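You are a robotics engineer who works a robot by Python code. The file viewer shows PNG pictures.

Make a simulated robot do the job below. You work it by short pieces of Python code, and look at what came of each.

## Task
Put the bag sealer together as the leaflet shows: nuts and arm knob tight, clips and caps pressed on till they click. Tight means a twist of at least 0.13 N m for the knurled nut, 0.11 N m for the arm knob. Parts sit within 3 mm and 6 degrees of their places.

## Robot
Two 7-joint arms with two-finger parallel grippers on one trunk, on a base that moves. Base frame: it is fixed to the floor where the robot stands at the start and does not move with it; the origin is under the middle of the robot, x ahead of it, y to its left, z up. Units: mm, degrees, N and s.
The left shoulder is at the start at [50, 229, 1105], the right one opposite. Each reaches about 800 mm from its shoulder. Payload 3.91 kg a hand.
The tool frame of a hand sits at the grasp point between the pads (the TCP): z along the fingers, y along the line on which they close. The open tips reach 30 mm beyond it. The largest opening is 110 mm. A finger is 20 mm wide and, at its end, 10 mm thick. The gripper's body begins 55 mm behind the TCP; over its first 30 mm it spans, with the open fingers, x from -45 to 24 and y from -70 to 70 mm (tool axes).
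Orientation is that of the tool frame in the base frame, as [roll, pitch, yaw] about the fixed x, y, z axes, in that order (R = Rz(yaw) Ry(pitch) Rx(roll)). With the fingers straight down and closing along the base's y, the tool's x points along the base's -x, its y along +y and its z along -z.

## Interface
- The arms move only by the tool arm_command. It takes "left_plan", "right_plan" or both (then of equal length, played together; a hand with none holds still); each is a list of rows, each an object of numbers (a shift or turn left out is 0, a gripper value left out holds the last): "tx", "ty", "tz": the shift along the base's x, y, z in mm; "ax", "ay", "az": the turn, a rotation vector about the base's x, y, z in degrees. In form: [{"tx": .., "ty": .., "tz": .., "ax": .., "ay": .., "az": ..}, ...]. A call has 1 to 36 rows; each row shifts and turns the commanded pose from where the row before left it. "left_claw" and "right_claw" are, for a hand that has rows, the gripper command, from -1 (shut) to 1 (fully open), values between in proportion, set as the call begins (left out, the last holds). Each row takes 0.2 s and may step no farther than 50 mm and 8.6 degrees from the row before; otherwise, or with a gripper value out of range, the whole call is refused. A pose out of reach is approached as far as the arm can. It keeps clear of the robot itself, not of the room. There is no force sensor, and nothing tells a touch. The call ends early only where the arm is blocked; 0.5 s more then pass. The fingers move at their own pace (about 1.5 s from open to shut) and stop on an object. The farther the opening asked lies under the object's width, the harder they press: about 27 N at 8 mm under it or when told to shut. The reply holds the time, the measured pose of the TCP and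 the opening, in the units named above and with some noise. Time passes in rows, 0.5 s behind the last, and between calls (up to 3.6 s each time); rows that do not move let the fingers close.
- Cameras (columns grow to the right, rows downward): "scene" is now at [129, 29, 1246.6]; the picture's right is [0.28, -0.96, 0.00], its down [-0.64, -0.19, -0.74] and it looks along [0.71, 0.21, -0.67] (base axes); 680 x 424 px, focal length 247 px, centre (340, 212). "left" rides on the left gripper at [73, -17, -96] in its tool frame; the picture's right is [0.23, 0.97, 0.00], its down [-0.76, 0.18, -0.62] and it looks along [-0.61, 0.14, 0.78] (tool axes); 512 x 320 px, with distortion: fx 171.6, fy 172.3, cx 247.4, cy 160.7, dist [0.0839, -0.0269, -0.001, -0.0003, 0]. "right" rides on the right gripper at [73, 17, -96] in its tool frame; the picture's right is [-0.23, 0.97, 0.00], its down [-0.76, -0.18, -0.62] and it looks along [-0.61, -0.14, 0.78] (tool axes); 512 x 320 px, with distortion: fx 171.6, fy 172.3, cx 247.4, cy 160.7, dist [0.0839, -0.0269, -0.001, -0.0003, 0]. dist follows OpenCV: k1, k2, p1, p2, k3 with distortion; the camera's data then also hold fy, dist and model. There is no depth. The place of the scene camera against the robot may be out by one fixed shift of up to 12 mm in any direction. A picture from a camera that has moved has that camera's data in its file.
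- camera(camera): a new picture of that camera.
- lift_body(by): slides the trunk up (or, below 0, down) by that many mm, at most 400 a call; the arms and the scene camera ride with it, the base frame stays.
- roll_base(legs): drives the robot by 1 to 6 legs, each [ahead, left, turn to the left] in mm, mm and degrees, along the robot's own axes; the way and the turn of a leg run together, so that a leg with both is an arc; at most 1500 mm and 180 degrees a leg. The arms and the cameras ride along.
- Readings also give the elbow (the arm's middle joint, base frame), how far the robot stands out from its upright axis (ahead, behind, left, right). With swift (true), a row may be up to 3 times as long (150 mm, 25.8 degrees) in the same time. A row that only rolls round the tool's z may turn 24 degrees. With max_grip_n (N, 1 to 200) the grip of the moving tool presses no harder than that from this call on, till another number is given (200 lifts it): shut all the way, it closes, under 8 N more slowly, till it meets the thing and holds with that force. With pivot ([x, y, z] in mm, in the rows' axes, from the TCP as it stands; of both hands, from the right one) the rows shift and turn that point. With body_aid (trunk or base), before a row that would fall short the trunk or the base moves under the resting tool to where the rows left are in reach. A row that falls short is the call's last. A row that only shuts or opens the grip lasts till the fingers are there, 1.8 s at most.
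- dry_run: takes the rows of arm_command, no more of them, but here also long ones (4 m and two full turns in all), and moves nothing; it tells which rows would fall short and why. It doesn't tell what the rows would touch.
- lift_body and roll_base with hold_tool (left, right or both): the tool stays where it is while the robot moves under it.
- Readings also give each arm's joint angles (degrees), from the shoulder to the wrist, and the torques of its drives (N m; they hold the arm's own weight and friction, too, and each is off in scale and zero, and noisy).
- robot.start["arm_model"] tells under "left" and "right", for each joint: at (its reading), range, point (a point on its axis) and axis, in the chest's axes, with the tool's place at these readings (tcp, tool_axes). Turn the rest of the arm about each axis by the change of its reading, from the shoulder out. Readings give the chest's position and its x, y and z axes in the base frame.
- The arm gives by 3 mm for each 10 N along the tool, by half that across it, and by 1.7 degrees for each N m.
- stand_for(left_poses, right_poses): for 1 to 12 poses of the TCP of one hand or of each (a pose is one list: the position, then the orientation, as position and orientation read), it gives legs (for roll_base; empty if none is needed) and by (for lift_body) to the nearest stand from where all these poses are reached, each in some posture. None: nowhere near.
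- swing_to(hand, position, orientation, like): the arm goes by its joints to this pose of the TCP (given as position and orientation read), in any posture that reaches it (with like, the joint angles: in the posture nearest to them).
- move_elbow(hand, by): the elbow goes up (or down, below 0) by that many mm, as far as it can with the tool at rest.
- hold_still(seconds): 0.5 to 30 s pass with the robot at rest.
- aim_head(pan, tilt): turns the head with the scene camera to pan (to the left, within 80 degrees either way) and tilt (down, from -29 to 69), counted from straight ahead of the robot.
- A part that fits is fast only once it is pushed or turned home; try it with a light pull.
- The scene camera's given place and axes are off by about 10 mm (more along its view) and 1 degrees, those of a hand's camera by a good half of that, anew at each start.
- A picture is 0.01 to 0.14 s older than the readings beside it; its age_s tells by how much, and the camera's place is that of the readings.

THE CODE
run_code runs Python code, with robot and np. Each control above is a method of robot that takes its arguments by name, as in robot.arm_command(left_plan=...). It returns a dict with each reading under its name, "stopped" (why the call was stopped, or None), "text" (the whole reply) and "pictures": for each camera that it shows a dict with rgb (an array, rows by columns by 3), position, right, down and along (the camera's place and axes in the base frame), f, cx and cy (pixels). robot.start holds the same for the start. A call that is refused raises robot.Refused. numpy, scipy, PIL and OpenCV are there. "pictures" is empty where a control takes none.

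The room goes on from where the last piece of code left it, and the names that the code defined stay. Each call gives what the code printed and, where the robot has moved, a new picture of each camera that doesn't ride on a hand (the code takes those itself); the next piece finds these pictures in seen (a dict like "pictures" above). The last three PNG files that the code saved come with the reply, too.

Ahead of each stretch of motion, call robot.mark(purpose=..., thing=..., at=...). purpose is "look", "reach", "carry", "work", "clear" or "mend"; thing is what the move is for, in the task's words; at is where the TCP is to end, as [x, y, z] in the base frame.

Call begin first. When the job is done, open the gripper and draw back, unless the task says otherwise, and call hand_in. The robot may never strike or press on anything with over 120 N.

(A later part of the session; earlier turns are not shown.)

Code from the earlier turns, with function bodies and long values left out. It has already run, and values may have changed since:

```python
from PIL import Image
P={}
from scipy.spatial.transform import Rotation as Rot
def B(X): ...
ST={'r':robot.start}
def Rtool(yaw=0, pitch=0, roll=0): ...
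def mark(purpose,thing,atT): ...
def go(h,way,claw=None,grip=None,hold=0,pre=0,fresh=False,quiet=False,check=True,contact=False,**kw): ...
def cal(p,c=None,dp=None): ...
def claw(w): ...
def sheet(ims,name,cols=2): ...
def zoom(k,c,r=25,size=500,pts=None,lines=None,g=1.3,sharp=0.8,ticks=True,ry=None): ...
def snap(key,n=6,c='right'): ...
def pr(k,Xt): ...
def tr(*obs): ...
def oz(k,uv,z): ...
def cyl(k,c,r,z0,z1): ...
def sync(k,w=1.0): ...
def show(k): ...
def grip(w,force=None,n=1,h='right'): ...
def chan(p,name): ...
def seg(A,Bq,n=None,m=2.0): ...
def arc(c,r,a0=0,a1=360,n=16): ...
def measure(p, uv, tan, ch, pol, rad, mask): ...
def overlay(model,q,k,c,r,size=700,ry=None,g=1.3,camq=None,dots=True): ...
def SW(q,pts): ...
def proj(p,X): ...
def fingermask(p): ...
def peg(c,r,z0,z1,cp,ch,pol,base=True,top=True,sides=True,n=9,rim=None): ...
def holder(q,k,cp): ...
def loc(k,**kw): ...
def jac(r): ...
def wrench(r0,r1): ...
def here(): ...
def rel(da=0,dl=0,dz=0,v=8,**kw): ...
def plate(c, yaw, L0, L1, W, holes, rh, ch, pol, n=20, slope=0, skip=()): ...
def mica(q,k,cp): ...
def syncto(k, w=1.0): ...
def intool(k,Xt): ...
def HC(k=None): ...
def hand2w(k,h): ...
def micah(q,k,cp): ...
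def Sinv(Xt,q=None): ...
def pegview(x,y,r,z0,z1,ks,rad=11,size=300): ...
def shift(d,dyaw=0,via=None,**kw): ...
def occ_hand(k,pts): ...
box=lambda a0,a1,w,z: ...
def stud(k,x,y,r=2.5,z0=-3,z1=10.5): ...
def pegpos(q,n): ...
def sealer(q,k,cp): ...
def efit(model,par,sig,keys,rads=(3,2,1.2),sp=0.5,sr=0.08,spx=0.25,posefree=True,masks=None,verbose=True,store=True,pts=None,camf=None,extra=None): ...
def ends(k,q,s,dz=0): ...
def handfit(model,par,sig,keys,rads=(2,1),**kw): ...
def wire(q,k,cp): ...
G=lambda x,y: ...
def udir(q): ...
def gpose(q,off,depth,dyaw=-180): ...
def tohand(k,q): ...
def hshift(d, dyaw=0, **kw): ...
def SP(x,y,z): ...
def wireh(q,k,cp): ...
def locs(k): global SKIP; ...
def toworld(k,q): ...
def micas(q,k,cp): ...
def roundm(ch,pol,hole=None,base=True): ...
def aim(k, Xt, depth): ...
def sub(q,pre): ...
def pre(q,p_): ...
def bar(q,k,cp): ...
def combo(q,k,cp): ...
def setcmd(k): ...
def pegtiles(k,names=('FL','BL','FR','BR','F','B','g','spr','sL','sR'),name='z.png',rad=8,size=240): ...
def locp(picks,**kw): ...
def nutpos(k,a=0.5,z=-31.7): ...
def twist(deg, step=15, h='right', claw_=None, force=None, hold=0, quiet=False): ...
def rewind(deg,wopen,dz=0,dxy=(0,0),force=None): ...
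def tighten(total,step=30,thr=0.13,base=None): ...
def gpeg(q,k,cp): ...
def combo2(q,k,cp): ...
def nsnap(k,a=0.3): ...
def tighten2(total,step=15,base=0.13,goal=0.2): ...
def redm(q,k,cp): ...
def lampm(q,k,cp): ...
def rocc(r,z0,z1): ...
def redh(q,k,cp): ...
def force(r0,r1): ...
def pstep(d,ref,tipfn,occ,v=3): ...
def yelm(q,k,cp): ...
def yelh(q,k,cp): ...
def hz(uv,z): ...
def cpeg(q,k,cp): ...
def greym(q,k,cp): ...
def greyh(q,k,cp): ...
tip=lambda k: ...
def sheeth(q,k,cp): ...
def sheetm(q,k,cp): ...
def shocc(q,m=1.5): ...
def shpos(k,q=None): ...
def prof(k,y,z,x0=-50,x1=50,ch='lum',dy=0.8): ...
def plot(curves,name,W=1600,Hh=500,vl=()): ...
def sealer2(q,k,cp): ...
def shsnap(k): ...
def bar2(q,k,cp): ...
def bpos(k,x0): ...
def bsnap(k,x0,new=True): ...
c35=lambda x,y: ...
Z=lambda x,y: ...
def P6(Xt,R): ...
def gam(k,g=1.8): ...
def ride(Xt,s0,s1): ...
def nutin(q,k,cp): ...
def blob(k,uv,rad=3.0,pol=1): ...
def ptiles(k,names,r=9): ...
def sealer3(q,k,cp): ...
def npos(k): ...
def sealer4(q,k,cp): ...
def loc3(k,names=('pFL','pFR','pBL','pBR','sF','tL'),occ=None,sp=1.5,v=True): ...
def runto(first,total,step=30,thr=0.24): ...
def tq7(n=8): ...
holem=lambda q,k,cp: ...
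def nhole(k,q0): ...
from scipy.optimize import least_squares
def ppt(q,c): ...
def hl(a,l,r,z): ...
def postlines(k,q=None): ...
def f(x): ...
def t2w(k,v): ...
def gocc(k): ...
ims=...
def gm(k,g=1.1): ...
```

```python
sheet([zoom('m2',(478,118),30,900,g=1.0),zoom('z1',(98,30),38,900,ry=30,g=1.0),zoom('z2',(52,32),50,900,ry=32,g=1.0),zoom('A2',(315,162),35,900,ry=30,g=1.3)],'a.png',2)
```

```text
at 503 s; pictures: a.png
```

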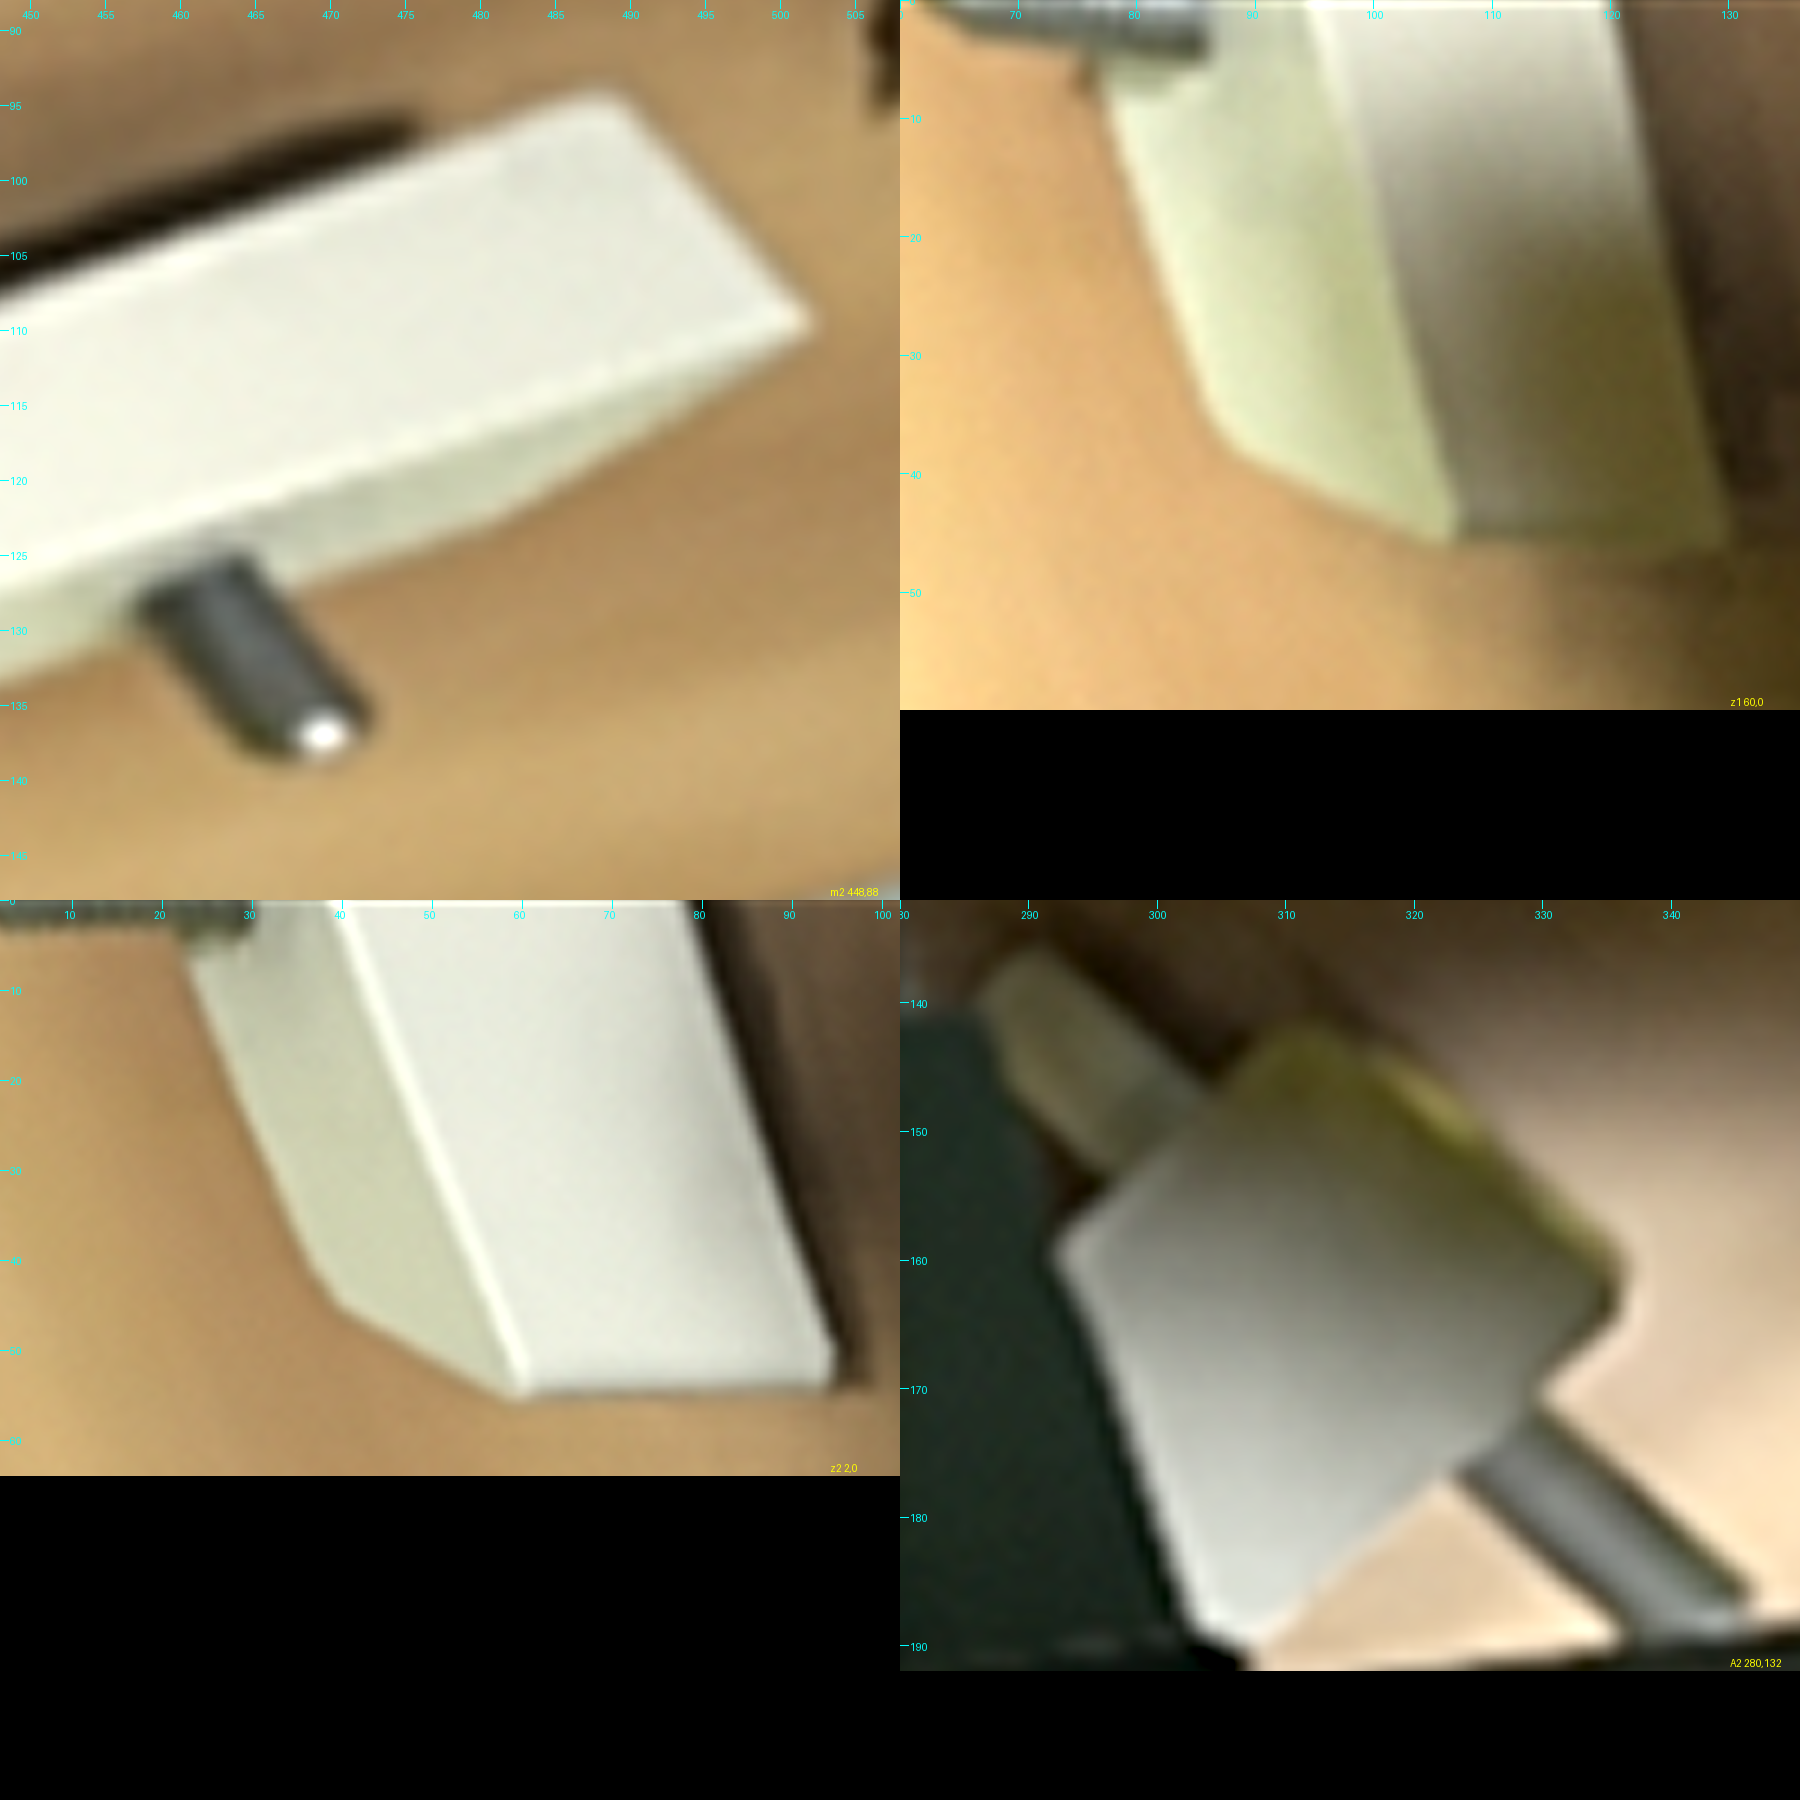

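```python
def AR(q): return Rot.from_euler('z',q['yaw'],degrees=True).as_matrix()@Rot.from_euler('x',q['pit'],degrees=True).as_matrix()@Rot.from_euler('y',q['rol'],degrees=True).as_matrix()
def AW(q,v): return np.array([q['a'],q['l'],q['z']])+np.array(v,float)@AR(q).T
def apt(q,n):
    w=q['w']; return {'LFB':(-w,q['Ll'],-q['hb']),'LFT':(-w,q['Ll'],q['ht']),'LBT':(w,q['Ll'],q['ht']),'RFT':(-w,q['Lr'],q['ht']),'RBT':(w,q['Lr'],q['ht']),'RFB':(-w,q['Lr'],-q['hb']),
     'pf':(-q['pl'],0,0),'pb':(q['pl'],0,0),'st':(0,q['Ls'],q['hs']),'sb':(0,q['Ls'],q['ht']),'sl':(0,q['s0'],q['ht'])}[n]
AO={'m2':dict(LFB=(488.8,93.5),LFT=(502.7,109.7),LBT=(481.5,123),st=(469.4,136.8),sb=(461,126.8)),'z1':dict(LFB=(130.3,46),LFT=(106.8,46.2),LBT=(87.2,38)),'z2':dict(LFB=(95,54.5),LFT=(59.6,56),LBT=(39,44.5)),
'x0':dict(LFB=(460,64.8),LBT=(480,72.3),st=(471.5,95.7),sb=(460.3,91.5)),'x5':dict(LFB=(505.3,181.8),LFT=(510.5,192),st=(492.7,203)),
'A1':dict(RFT=(316.3,137.5),RBT=(295.8,120.8),pf=(320,158.8),pb=(279,122.3),sl=(241.8,197.8)),'A2':dict(RFT=(337.5,160.5),RBT=(311.5,140.5),pb=(288.8,137.8)),
'm1':dict(RFT=(327,180),RBT=(340.5,170.5),RFB=(320,175.5),pf=(311.7,177),pb=(345.5,154.5),sl=(338.5,93.5)),'h1':dict(sl=(473.5,137.5))}
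AQ=dict(a=858,l=-136,z=828,yaw=0,pit=-1.5,rol=30,w=12.5,ht=8,hb=8,Ll=305,Lr=-13,pl=29,Ls=283,hs=20,s0=95); an=list(AQ)
def f(x):
    q=dict(zip(an,x)); r=[]
    for i,k in enumerate(AO):
        cq=cal(P[k],dp=x[len(an)+6*i:][:6])
        for n,uv in AO[k].items(): r+=list((proj(cq,B(np.array([AW(q,apt(q,n))])))[0]-uv)/0.6)
    return np.r_[r,(x[len(an):].reshape(-1,6)/np.r_[[0.7]*3,[0.2]*3]).ravel()]
s=least_squares(f,[AQ[n] for n in an]+[0]*6*len(AO)); AQ=dict(zip(an,s.x)); print({k:round(float(v),2) for k,v in AQ.items()},np.sqrt(np.mean(s.fun**2)))
for y in(AQ['Lr'],0,130,145,160,AQ['Ll']): print(round(y),[AW(AQ,(x,y,z)).round(1) for x,z in((-AQ['w'],-AQ['hb']),(-AQ['w'],AQ['ht']),(AQ['w'],AQ['ht']),(AQ['w'],-AQ['hb']))])
print('pin',AW(AQ,apt(AQ,'pf')),AW(AQ,apt(AQ,'pb')))
print('rest',oz('m1',c35(975,178),820.5),oz('m1',c35(978,216),820.5),oz('m1',c35(1100,141),820.5))
print('other rests',oz('z2',((1087-922)/1.8,172/1.8),820.5),oz('z2',((1200-922)/1.8,195/1.8),820.5),oz('z2',((1318-922)/1.8,115/1.8),820.5),oz('z2',((1398-922)/1.8,133/1.8),820.5))
```

```text
{'a': 858.92, 'l': -137.94, 'z': 826.9, 'yaw': 2.03, 'pit': -0.96, 'rol': 31.37, 'w': 11.84, 'ht': 8.82, 'hb': 7.12, 'Ll': 306.02, 'Lr': -12.82, 'pl': 29.06, 'Ls': 283.59, 'hs': 19.83, 's0': 95.24} 0.7216148313524395
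-13 [array([ 845.6, -151.2,  827.2]), array([ 853.9, -150.7,  840.8]), array([ 874.1, -150.2,  828.5]), array([ 865.8, -150.7,  814.9])]
0 [array([ 845.1, -138.4,  827. ]), array([ 853.4, -137.9,  840.6]), array([ 873.6, -137.4,  828.3]), array([ 865.3, -137.9,  814.7])]
130 [array([840.5,  -8.5, 824.8]), array([848.8,  -8. , 838.4]), array([869. ,  -7.5, 826.1]), array([860.7,  -8. , 812.5])]
145 [array([840. ,   6.5, 824.6]), array([848.3,   7. , 838.2]), array([868.5,   7.5, 825.8]), array([860.2,   7. , 812.2])]
160 [array([839.4,  21.4, 824.3]), array([847.7,  22. , 837.9]), array([867.9,  22.5, 825.6]), array([859.7,  22. , 812. ])]
306 [array([834.3, 167.3, 821.8]), array([842.6, 167.9, 835.5]), array([862.8, 168.4, 823.1]), array([854.5, 167.9, 809.5])]
pin [ 834.11 -138.57  842.03] [ 883.73 -137.32  811.77]
rest [810.01   2.64 820.5 ] [809.92  -5.52 820.5 ] [839.72   2.71 820.5 ]
other rests [845.78 194.72 820.5 ] [806.28 194.68 820.5 ] [762.7 156.2 820.5] [733.93 155.82 820.5 ]
at 503 s; pictures: none, as the robot has not moved
```

```python
Rg=Rtool(92); Xg=np.array([869.5,-21,841.5]); mark('reach','white arm',Xg)
h0=here()
go('right',[(B(h0+[0,3,34]),None,20),(B([690,-185,900]),Rg,30),(B([868,-72,890]),Rg,32)],hold=1,blend=18,claw=claw(26))
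snap('B1'); show('B1')
def armlines(k,q):
    w=q['w']; ln=lambda A,Bq:pr(k,AW(q,np.linspace(A,Bq,25))); L=[ln((x,q['Lr'],z),(x,q['Ll'],z)) for x,z in((-w,-q['hb']),(-w,q['ht']),(w,q['ht']))]
    return L+[ln((-w,q['Lr'],q['ht']),(w,q['Lr'],q['ht'])),ln((-q['pl'],0,0),(q['pl'],0,0)),ln((-3,q['s0'],q['ht']),(3,q['s0'],q['ht']))]
sheet([zoom('B1',(250,110),110,1400,ry=110,lines=armlines('B1',AQ),g=1.3)],'a.png',1)
```

```text
rows 16 err T [-2.48  2.16  2.3 ] rot [ 0.2   0.01 -0.  ]
right T [865.52 -69.84 892.3 ] zdir [-0.  0. -1.] yaw 92.0 w 26.1 q [76.2, 55.8, -67.5, 50.1, -102.9, 93.4, 124.3]
t 506.2 base [112.07 -52.57] 44.0 chest z 1106.7 stopped None
B1 TCP [864.92 -69.86 891.9 ] zdir [ -0.02   0.16 -57.3 ] yaw 92.03 w 26.1 ('cmd-diff', array([-3.08,  2.14,  1.9 ]))
at 506 s; pictures: scene, a.png
```

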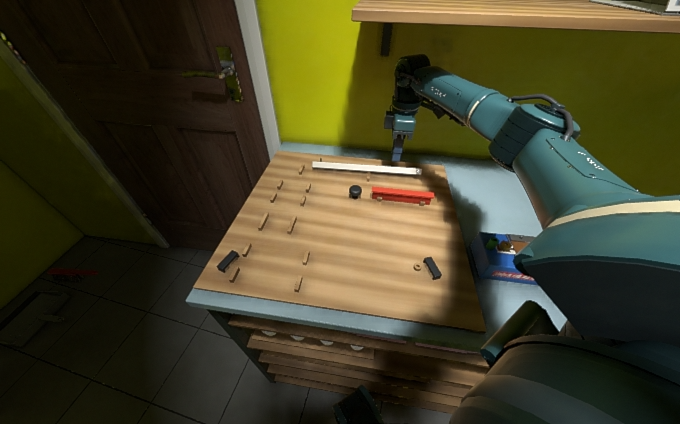

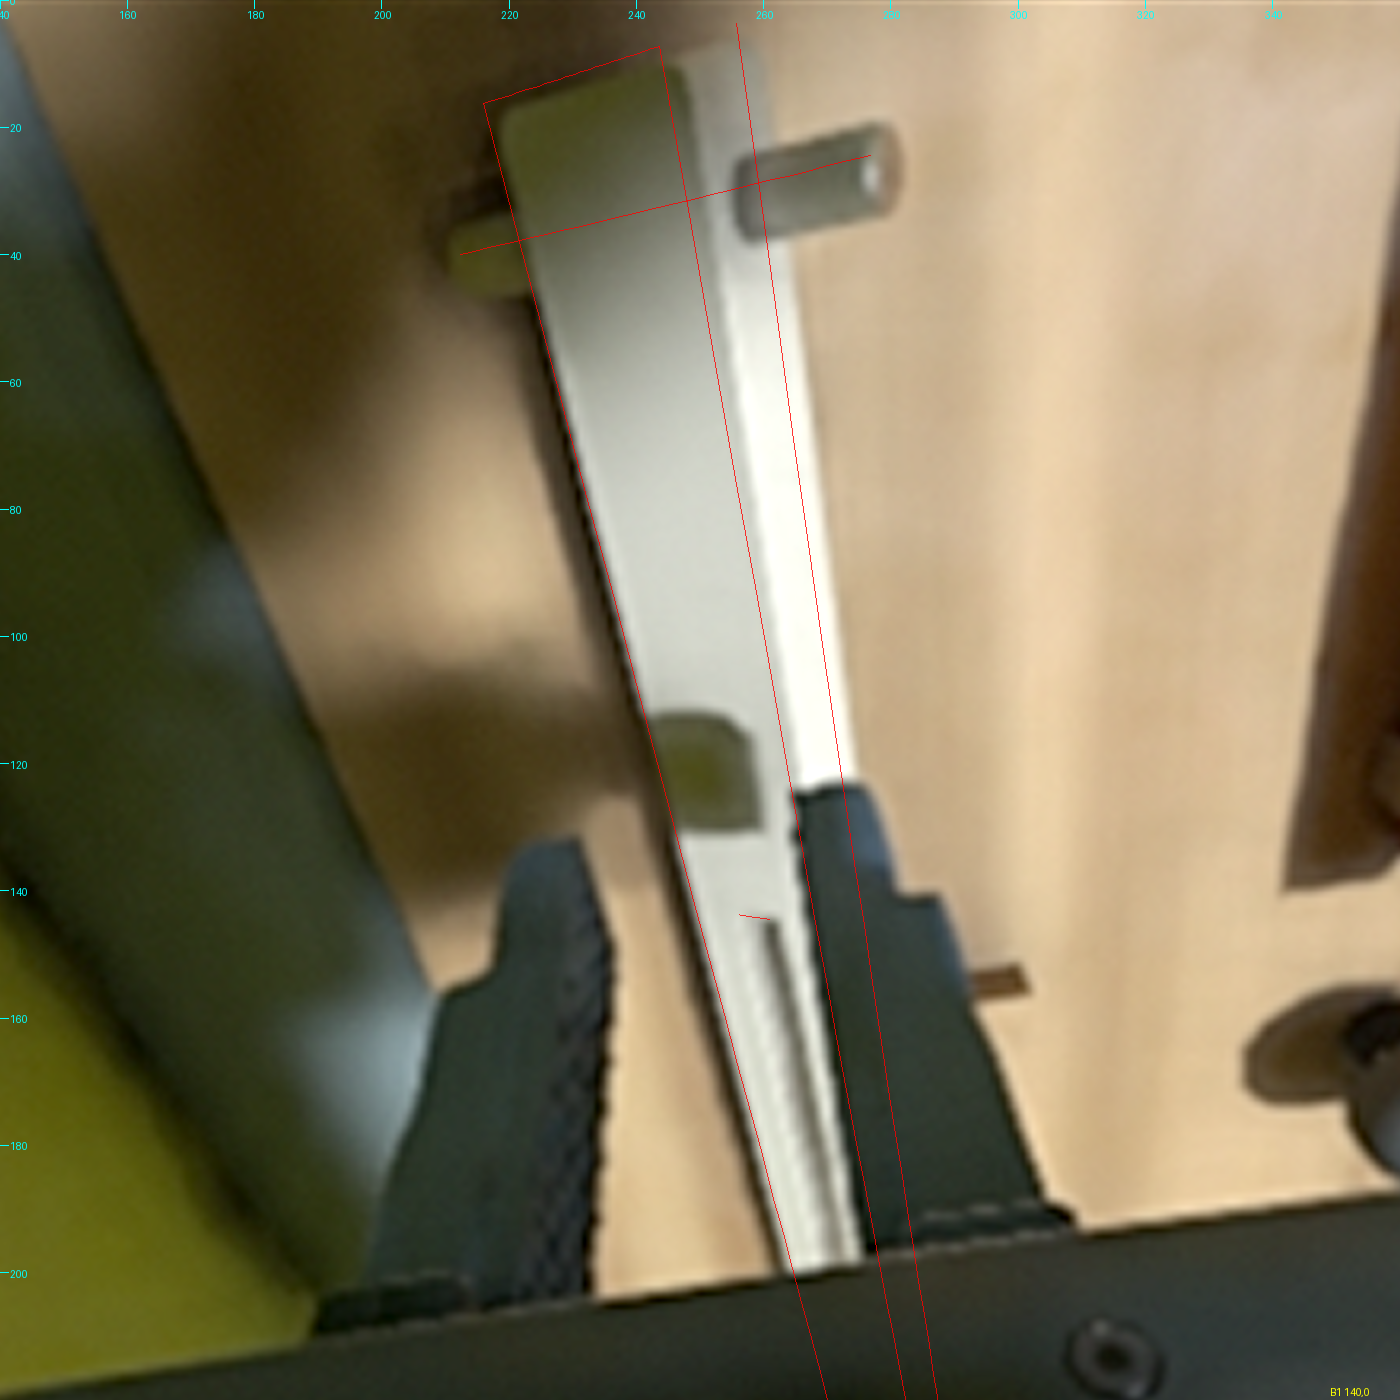

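```python
sheet([zoom('B1',(246,28),42,1260,ry=28,g=1.6),zoom('B1',(260,150),14,560,ry=21,g=0.7)],'a.png',2) if False else None
zoom('B1',(246,28),42,1680,ry=28,g=1.6).save('a.png'); sheet([zoom('B1',(260,150),14,700,g=0.6),zoom('m1',(338,88),14,700,g=1.0)],'b.png',2)
```

```text
at 506 s; pictures: a.png, b.png
```

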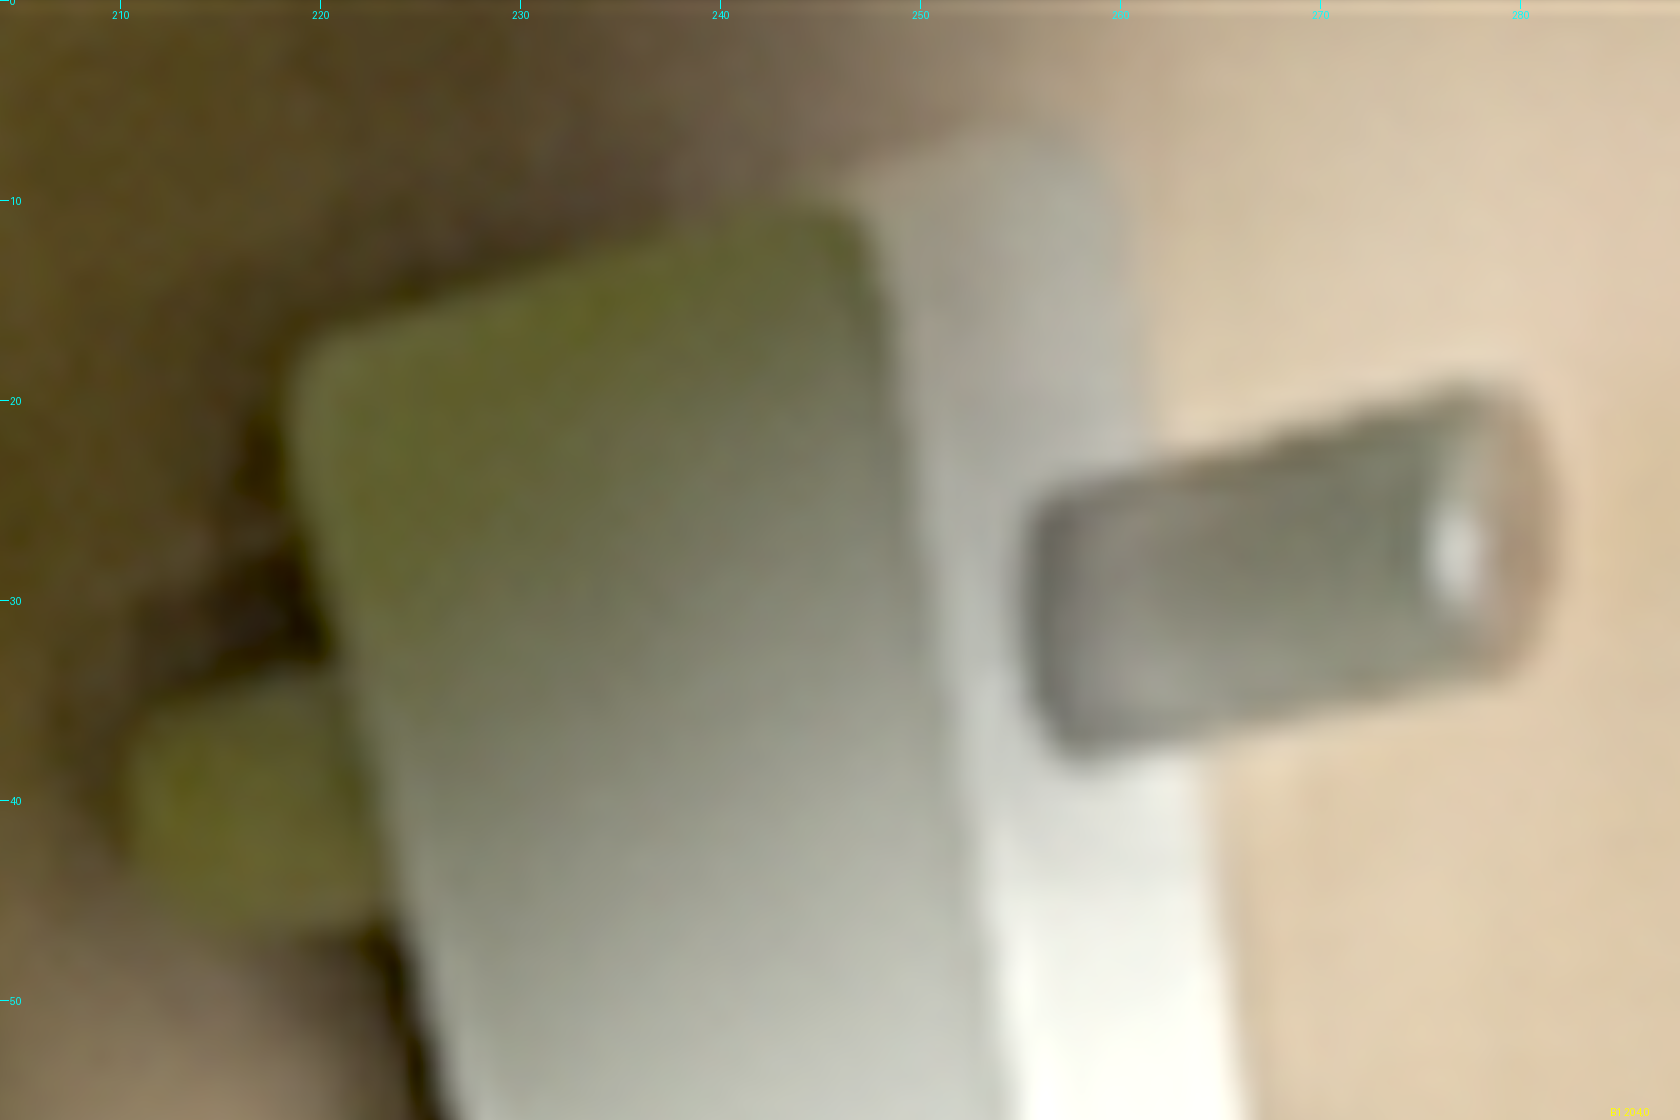

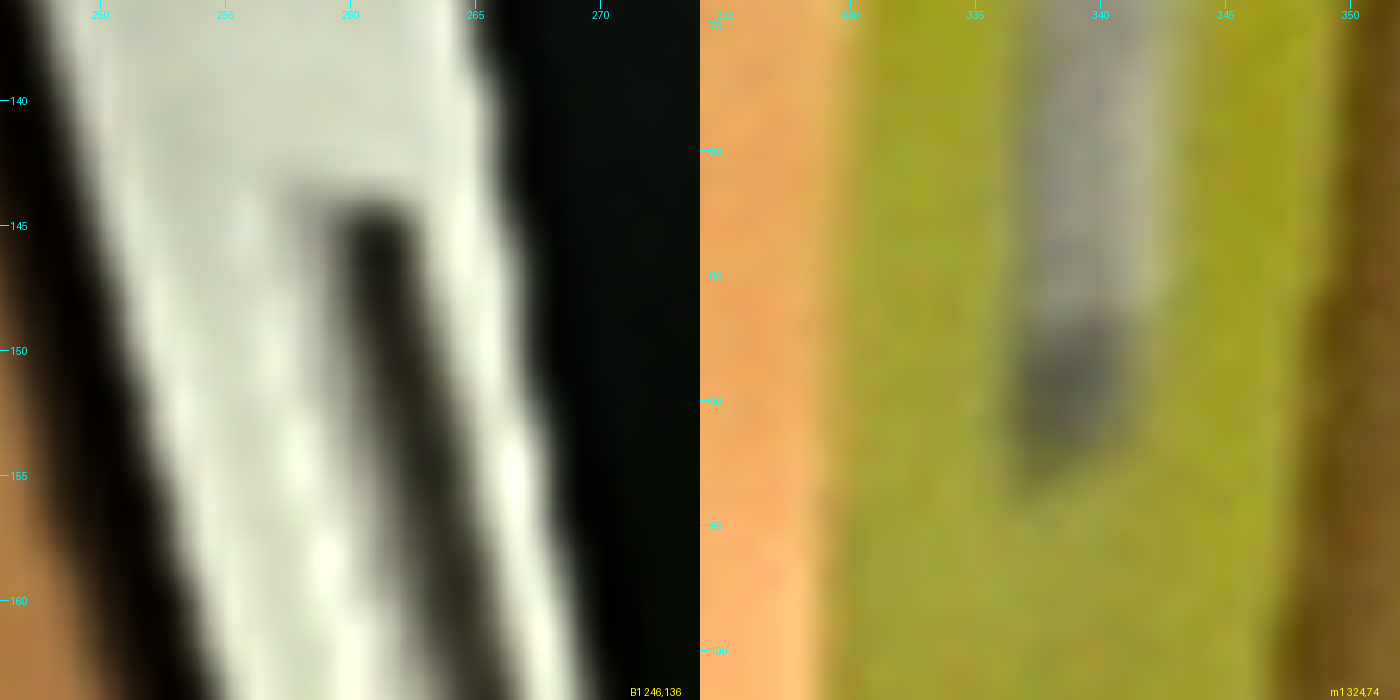

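```python
AO['B1']=dict(RBT=(217.8,17.3),RFT=(247.5,8.6),RFB=(259.7,5),pf=(278.6,26.5),pb=(213.5,41),pm=(257.9,31.3),sl=(260,143.7)); AO['m1']['sl']=(338.7,93.0); AO['A1'].pop('sl',None)
_apt=apt
def apt(q,n,_a=_apt): return (-q['w'],0,0) if n=='pm' else _a(q,n)
def f(x):
    q=dict(zip(an,x)); r=[]
    for i,k in enumerate(AO):
        cq=cal(P[k],dp=x[len(an)+6*i:][:6])
        for n,uv in AO[k].items(): r+=list((proj(cq,B(np.array([AW(q,apt(q,n))])))[0]-uv)/(0.3 if k=='B1' else 0.7))
    return np.r_[r,(x[len(an):].reshape(-1,6)/np.r_[[0.7]*3,[0.15]*3]).ravel()]
s=least_squares(f,[AQ[n] for n in an]+[0]*6*len(AO)); AQ=dict(zip(an,s.x)); sd=np.sqrt(np.diag(np.linalg.inv(s.jac.T@s.jac))); print({k:(round(float(v),2),round(float(e),2)) for (k,v),e in zip(AQ.items(),sd)},np.sqrt(np.mean(s.fun**2)),s.x[-6:])
P['B1']['dp']=s.x[-6:].copy()
Rm=AR(AQ); print('pin dia px',np.linalg.norm(pr('B1',[AW(AQ,(-AQ['pl'],4,0))])-pr('B1',[AW(AQ,(-AQ['pl'],-4,0))])),'for 8 mm; slot px',np.linalg.norm(pr('B1',[AW(AQ,(-3,AQ['s0'],AQ['ht']))])-pr('B1',[AW(AQ,(3,AQ['s0'],AQ['ht']))])),'for 6 mm')
print([AW(AQ,(x,117,z)).round(1) for x,z in((-AQ['w'],-AQ['hb']),(AQ['w'],AQ['ht']))]); show('B1')
print('rest corners',oz('B1',(302,156),820.5),oz('B1',(300,151.3),808.4),oz('B1',(293,157),820.5))
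```

```text
{'a': (858.86, 0.46), 'l': (-137.2, 0.45), 'z': (827.81, 0.78), 'yaw': (1.75, 0.13), 'pit': (-1.21, 0.2), 'rol': (31.24, 0.49), 'w': (12.37, 0.14), 'ht': (7.88, 0.31), 'hb': (8.11, 0.35), 'Ll': (305.63, 0.77), 'Lr': (-12.82, 0.14), 'pl': (28.94, 0.25), 'Ls': (283.13, 0.76), 'hs': (18.98, 0.54), 's0': (94.1, 0.49)} 0.7532415262585057 [ 1.04  0.09 -0.4   0.05 -0.06 -0.01]
pin dia px 15.746377161106292 for 8 mm; slot px 4.872654444242357 for 6 mm
[array([840.5, -20.7, 824.8]), array([869.9, -19.8, 825.7])]
B1 TCP [866.05 -70.14 891.55] zdir [  0.05   0.18 -57.3 ] yaw 92.03 w 26.1 ('cmd-diff', array([-1.95,  1.86,  1.55]))
rest corners [812.16  -7.25 820.5 ] [811.74  -5.5  808.4 ] [822.95  -7.79 820.5 ]
at 506 s; pictures: none, as the robot has not moved
```

```python
r0=ST['r']; Rg=Rtool(91.75)
go('right',[(B([872,-24,884]),Rg,16),(B([872,-24,840]),Rg,12)],claw=claw(68),blend=6,hold=0); print(force(r0,ST['r']))
snap('B2'); show('B2')
sheet([zoom('B2',(250,110),110,1200,ry=110,lines=armlines('B2',AQ),g=1.5)],'a.png',1)
```

```text
rows 9 err T [-0.54  0.42  2.3 ] rot [ 0.1   0.1  -0.35]
right T [871.46 -23.58 842.3 ] zdir [-0.  0. -1.] yaw 91.4 w 68.0 q [74.3, 45.2, -68.6, 37.5, -104.6, 87.4, 123.1]
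t 508.2 base [112.07 -52.57] 44.0 chest z 1106.7 stopped None
[-0.01  0.23  2.01]
B2 TCP [871.   -22.05 842.  ] zdir [ -0.13   0.08 -57.3 ] yaw 91.47 w 68.0 ('cmd-diff', array([-1.  ,  1.95,  2.  ]))
at 508 s; pictures: scene, a.png
```

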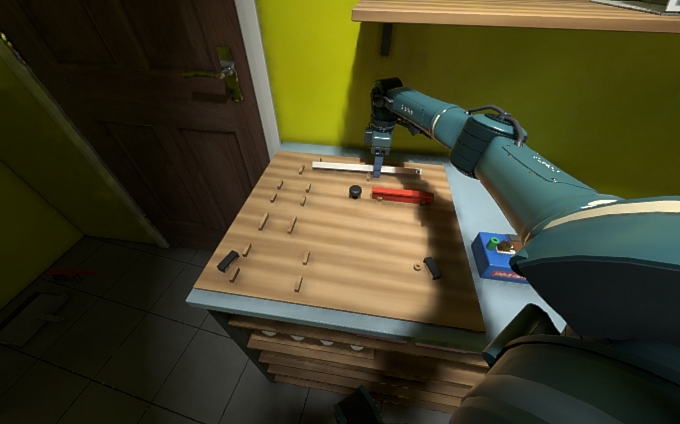

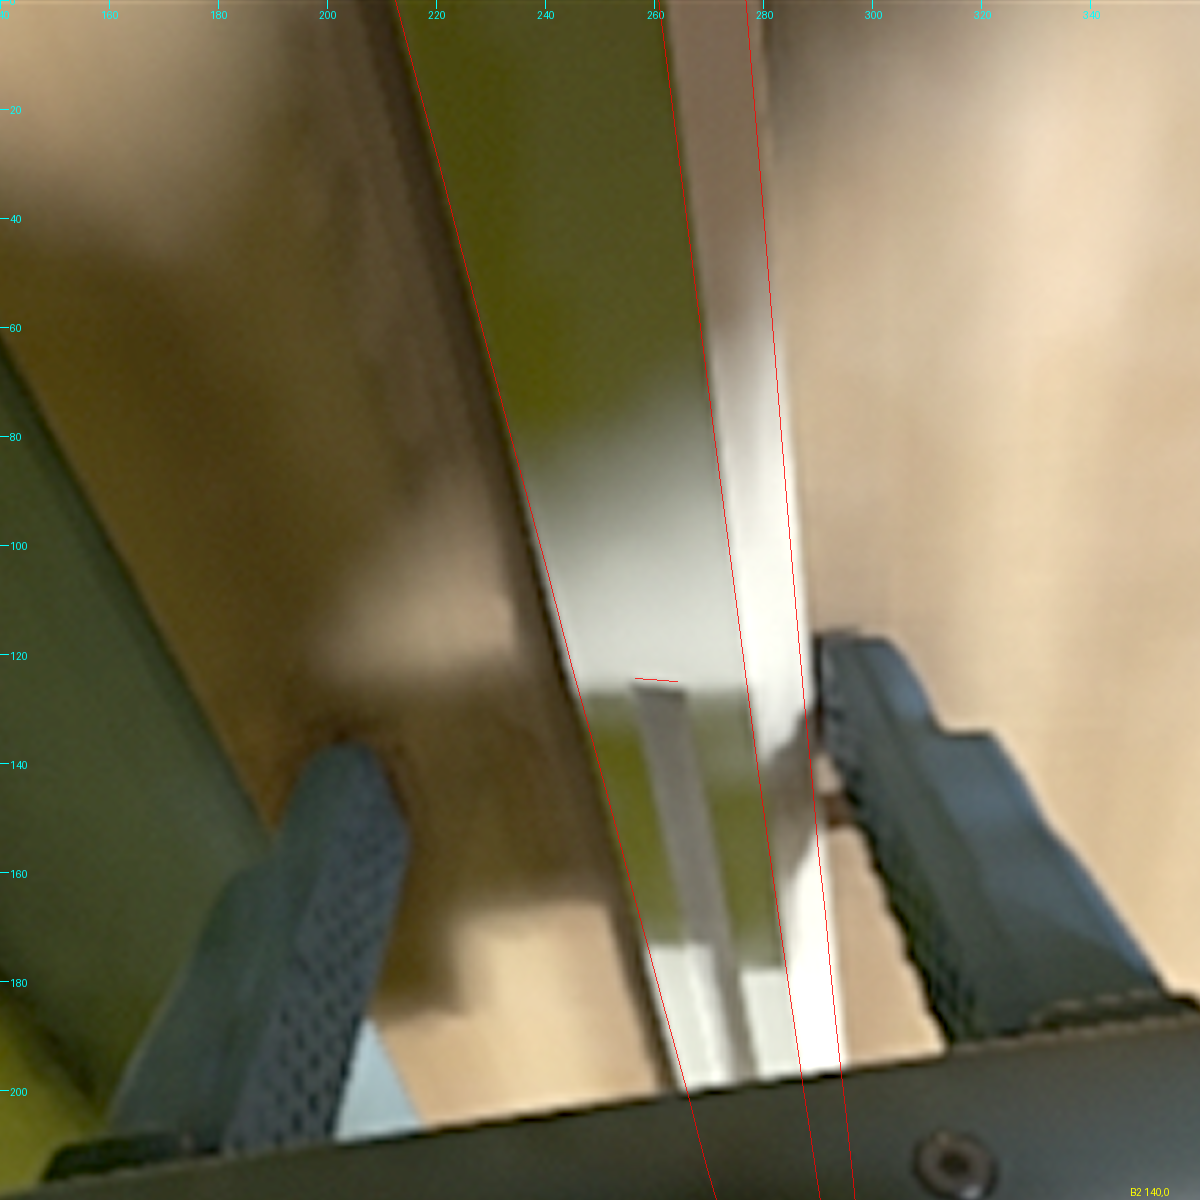

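```python
mark('work','white arm',here())
grip(30,8,n=1)
snap('B3')
sheet([zoom('B3',(250,110),110,1200,ry=110,lines=armlines('B3',AQ),g=1.5)],'a.png',1)
```

```text
w 31.9 t 511.0 tq [16.37, 3.02, 5.0, 0.15, 0.01, 0.02, 0.11] None
at 511 s; pictures: scene, a.png
```

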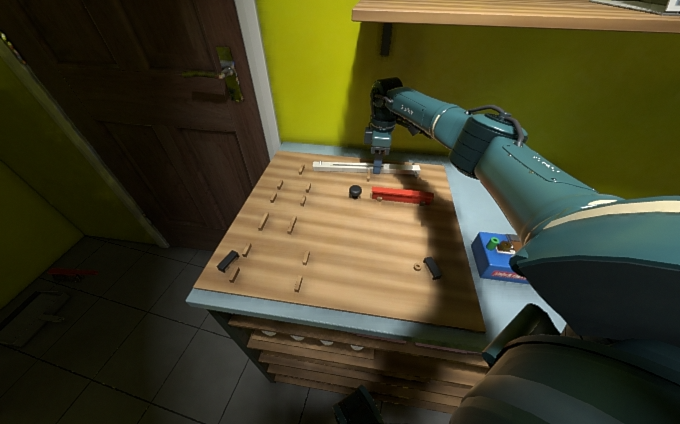

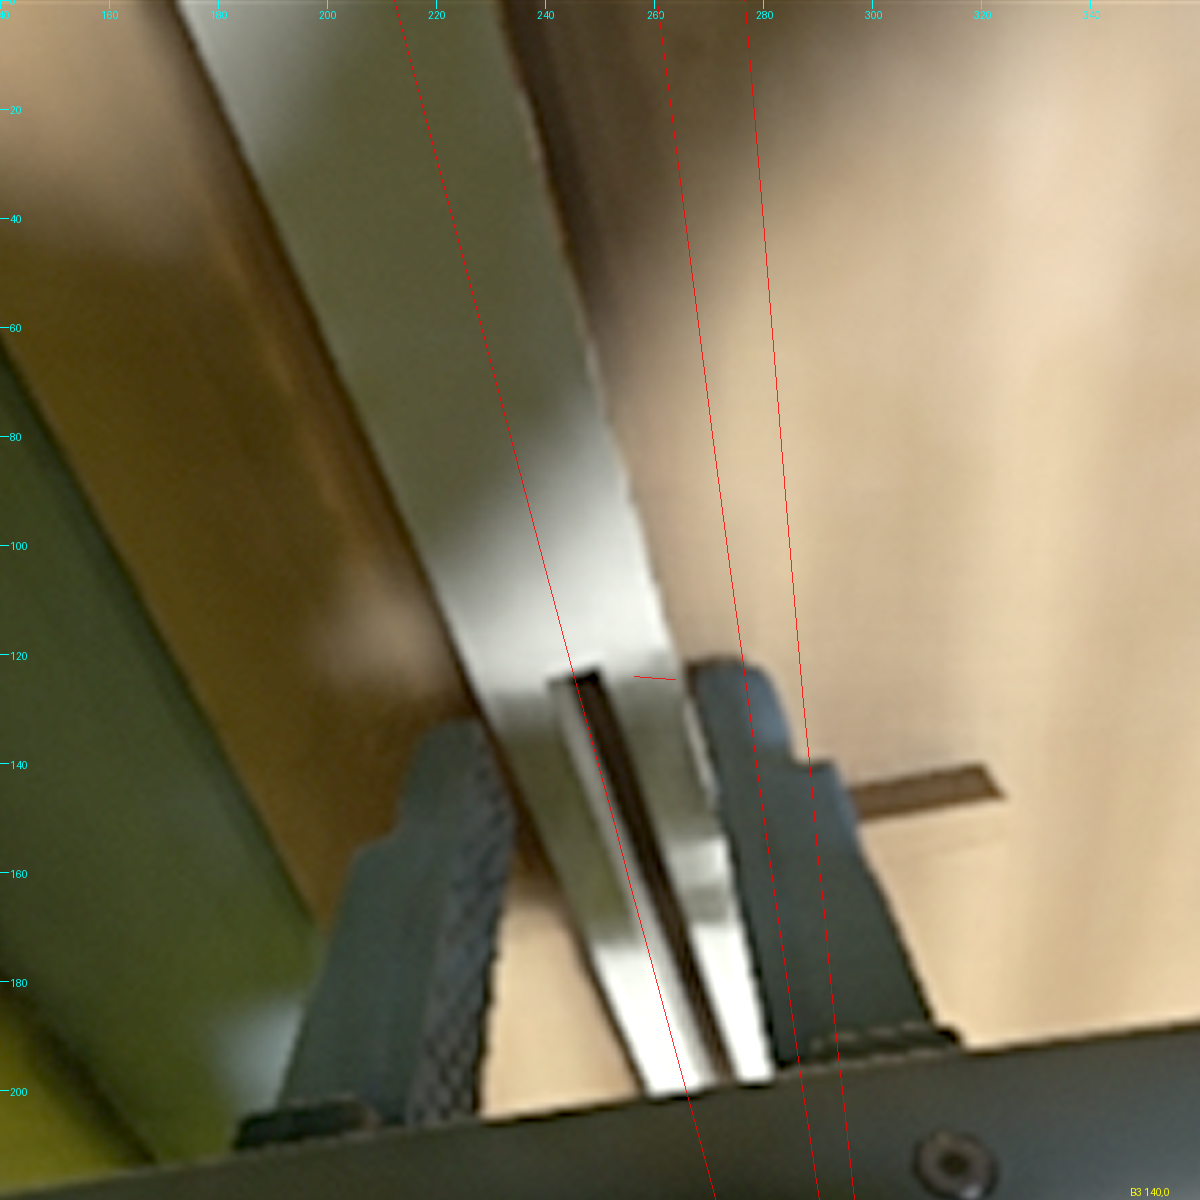

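```python
def armm(q,k,cp):
    w=q['w']; sg=lambda A,Bq,n,m=1:seg(AW(q,A),AW(q,Bq),n,m); y0,y1=P[k].get('yr',(30,175)); h=q['ht']; sw=q['sw']; s0=q['s0']; ch=P[k].get('ach',('b',1))
    E=[(sg((w,y0,h),(w,y1,h),30),)+ch,(sg((-w,y1,h),(-w,y0,h),30),)+ch]
    E+=[(sg((sw,y1,h),(sw,s0+1,h),16),'lum',0),(sg((-sw,s0+1,h),(-sw,y1,h),16),'lum',1),(sg((sw,s0,h),(-sw,s0,h),5,0.8),'lum',1)]
    return E
print(oz('B3',(245.3,123.8),824.4),oz('B3',(271.5,198),824.4),oz('B3',(173,0.5),824.4),oz('B3',(230.5,0.5),824.4))
c0=oz('B3',(245.3,123.8),824.4); c1=oz('B3',(271.3,198),824.4); yw=np.degrees(np.arctan2(-(c1-c0)[0],(c1-c0)[1]))
AF=dict(AQ,yaw=yw,pit=0,rol=0,z=816.4,ht=8,hb=8,w=12.2,sw=3.5,s0=94.1); o=c0-AW(AF,(0,94.1,8)); AF['a']+=o[0]; AF['l']+=o[1]
AF=efit(armm,AF,dict(a=3,l=3,z=1.5,yaw=2,pit=.5,rol=5,w=.5,sw=.5),['B3'],posefree=False,rads=(3,1.5,1))
sheet([overlay(armm,AF,'B3',(245,105),105,size=1100,g=1.5)],'a.png',1)
```

```text
[870.79 -41.31 824.4 ] [861.54  46.92 824.4 ] [ 891.55 -110.4   824.4 ] [ 864.46 -105.21  824.4 ]
a=883.65(0.29) l=-135.86(0.71) z=817.47(1.39) yaw=6.72(0.10) pit=1.01(0.40) rol=-23.15(2.79) w=13.44(0.24) sw=2.41(0.07)
  B3 72 med 0.19 in 0.86
at 511 s; pictures: a.png
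```

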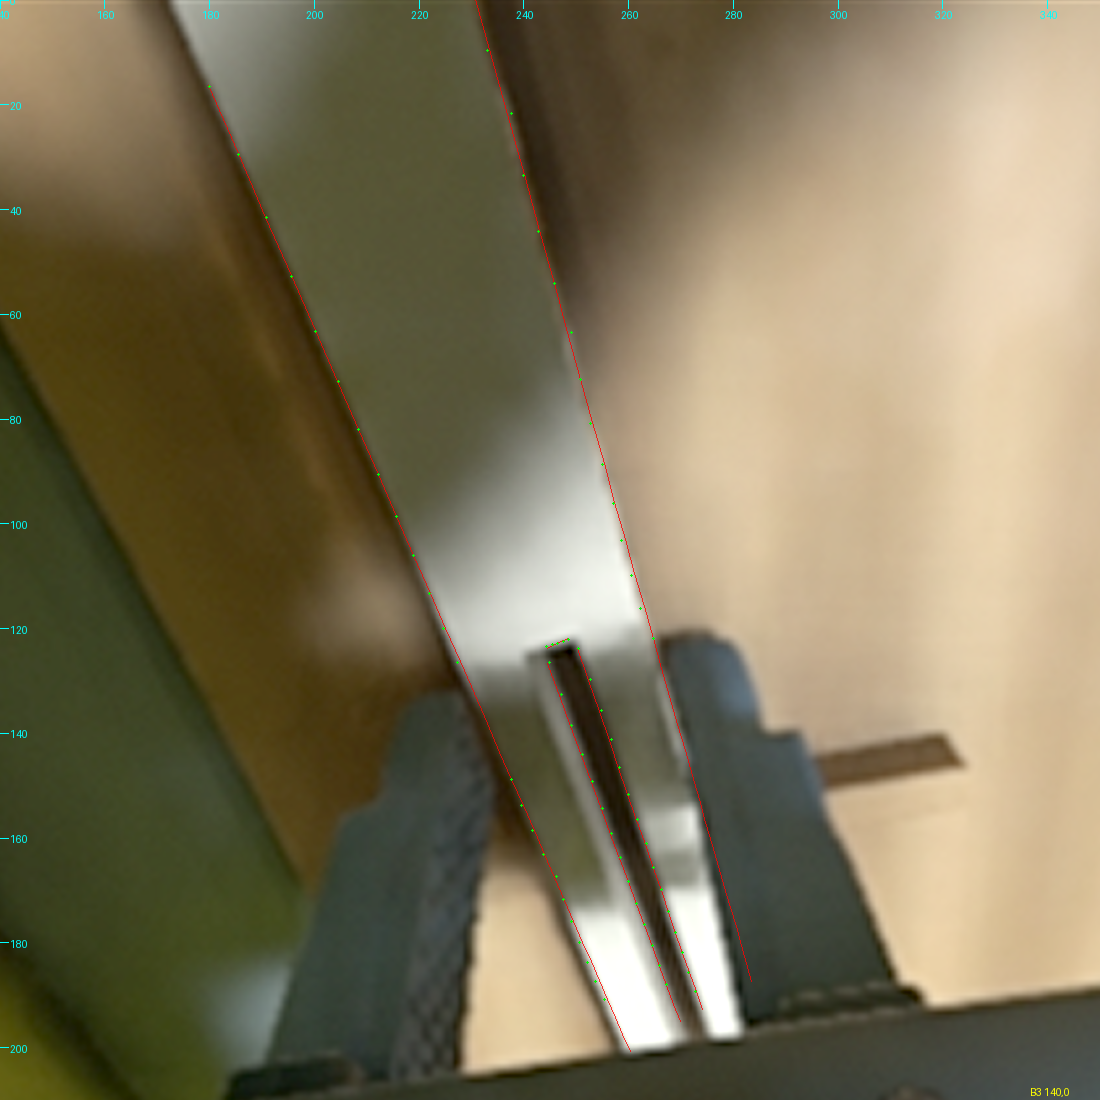

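```python
mark('reach','white arm',here())
grip(0,200,n=2)
snap('B4'); show('B4')
sheet([zoom('B4',(250,110),110,1200,ry=110,g=1.5)],'a.png',1)
```

```text
w 25.4 t 511.8 tq [16.36, 2.85, 5.19, 0.01, 0.03, 0.08, 0.18] None
B4 TCP [870.85 -21.82 842.21] zdir [ -0.07   0.04 -57.3 ] yaw 91.69 w 25.4 ('cmd-diff', array([-1.15,  2.18,  2.21]))
at 512 s; pictures: scene, a.png
```

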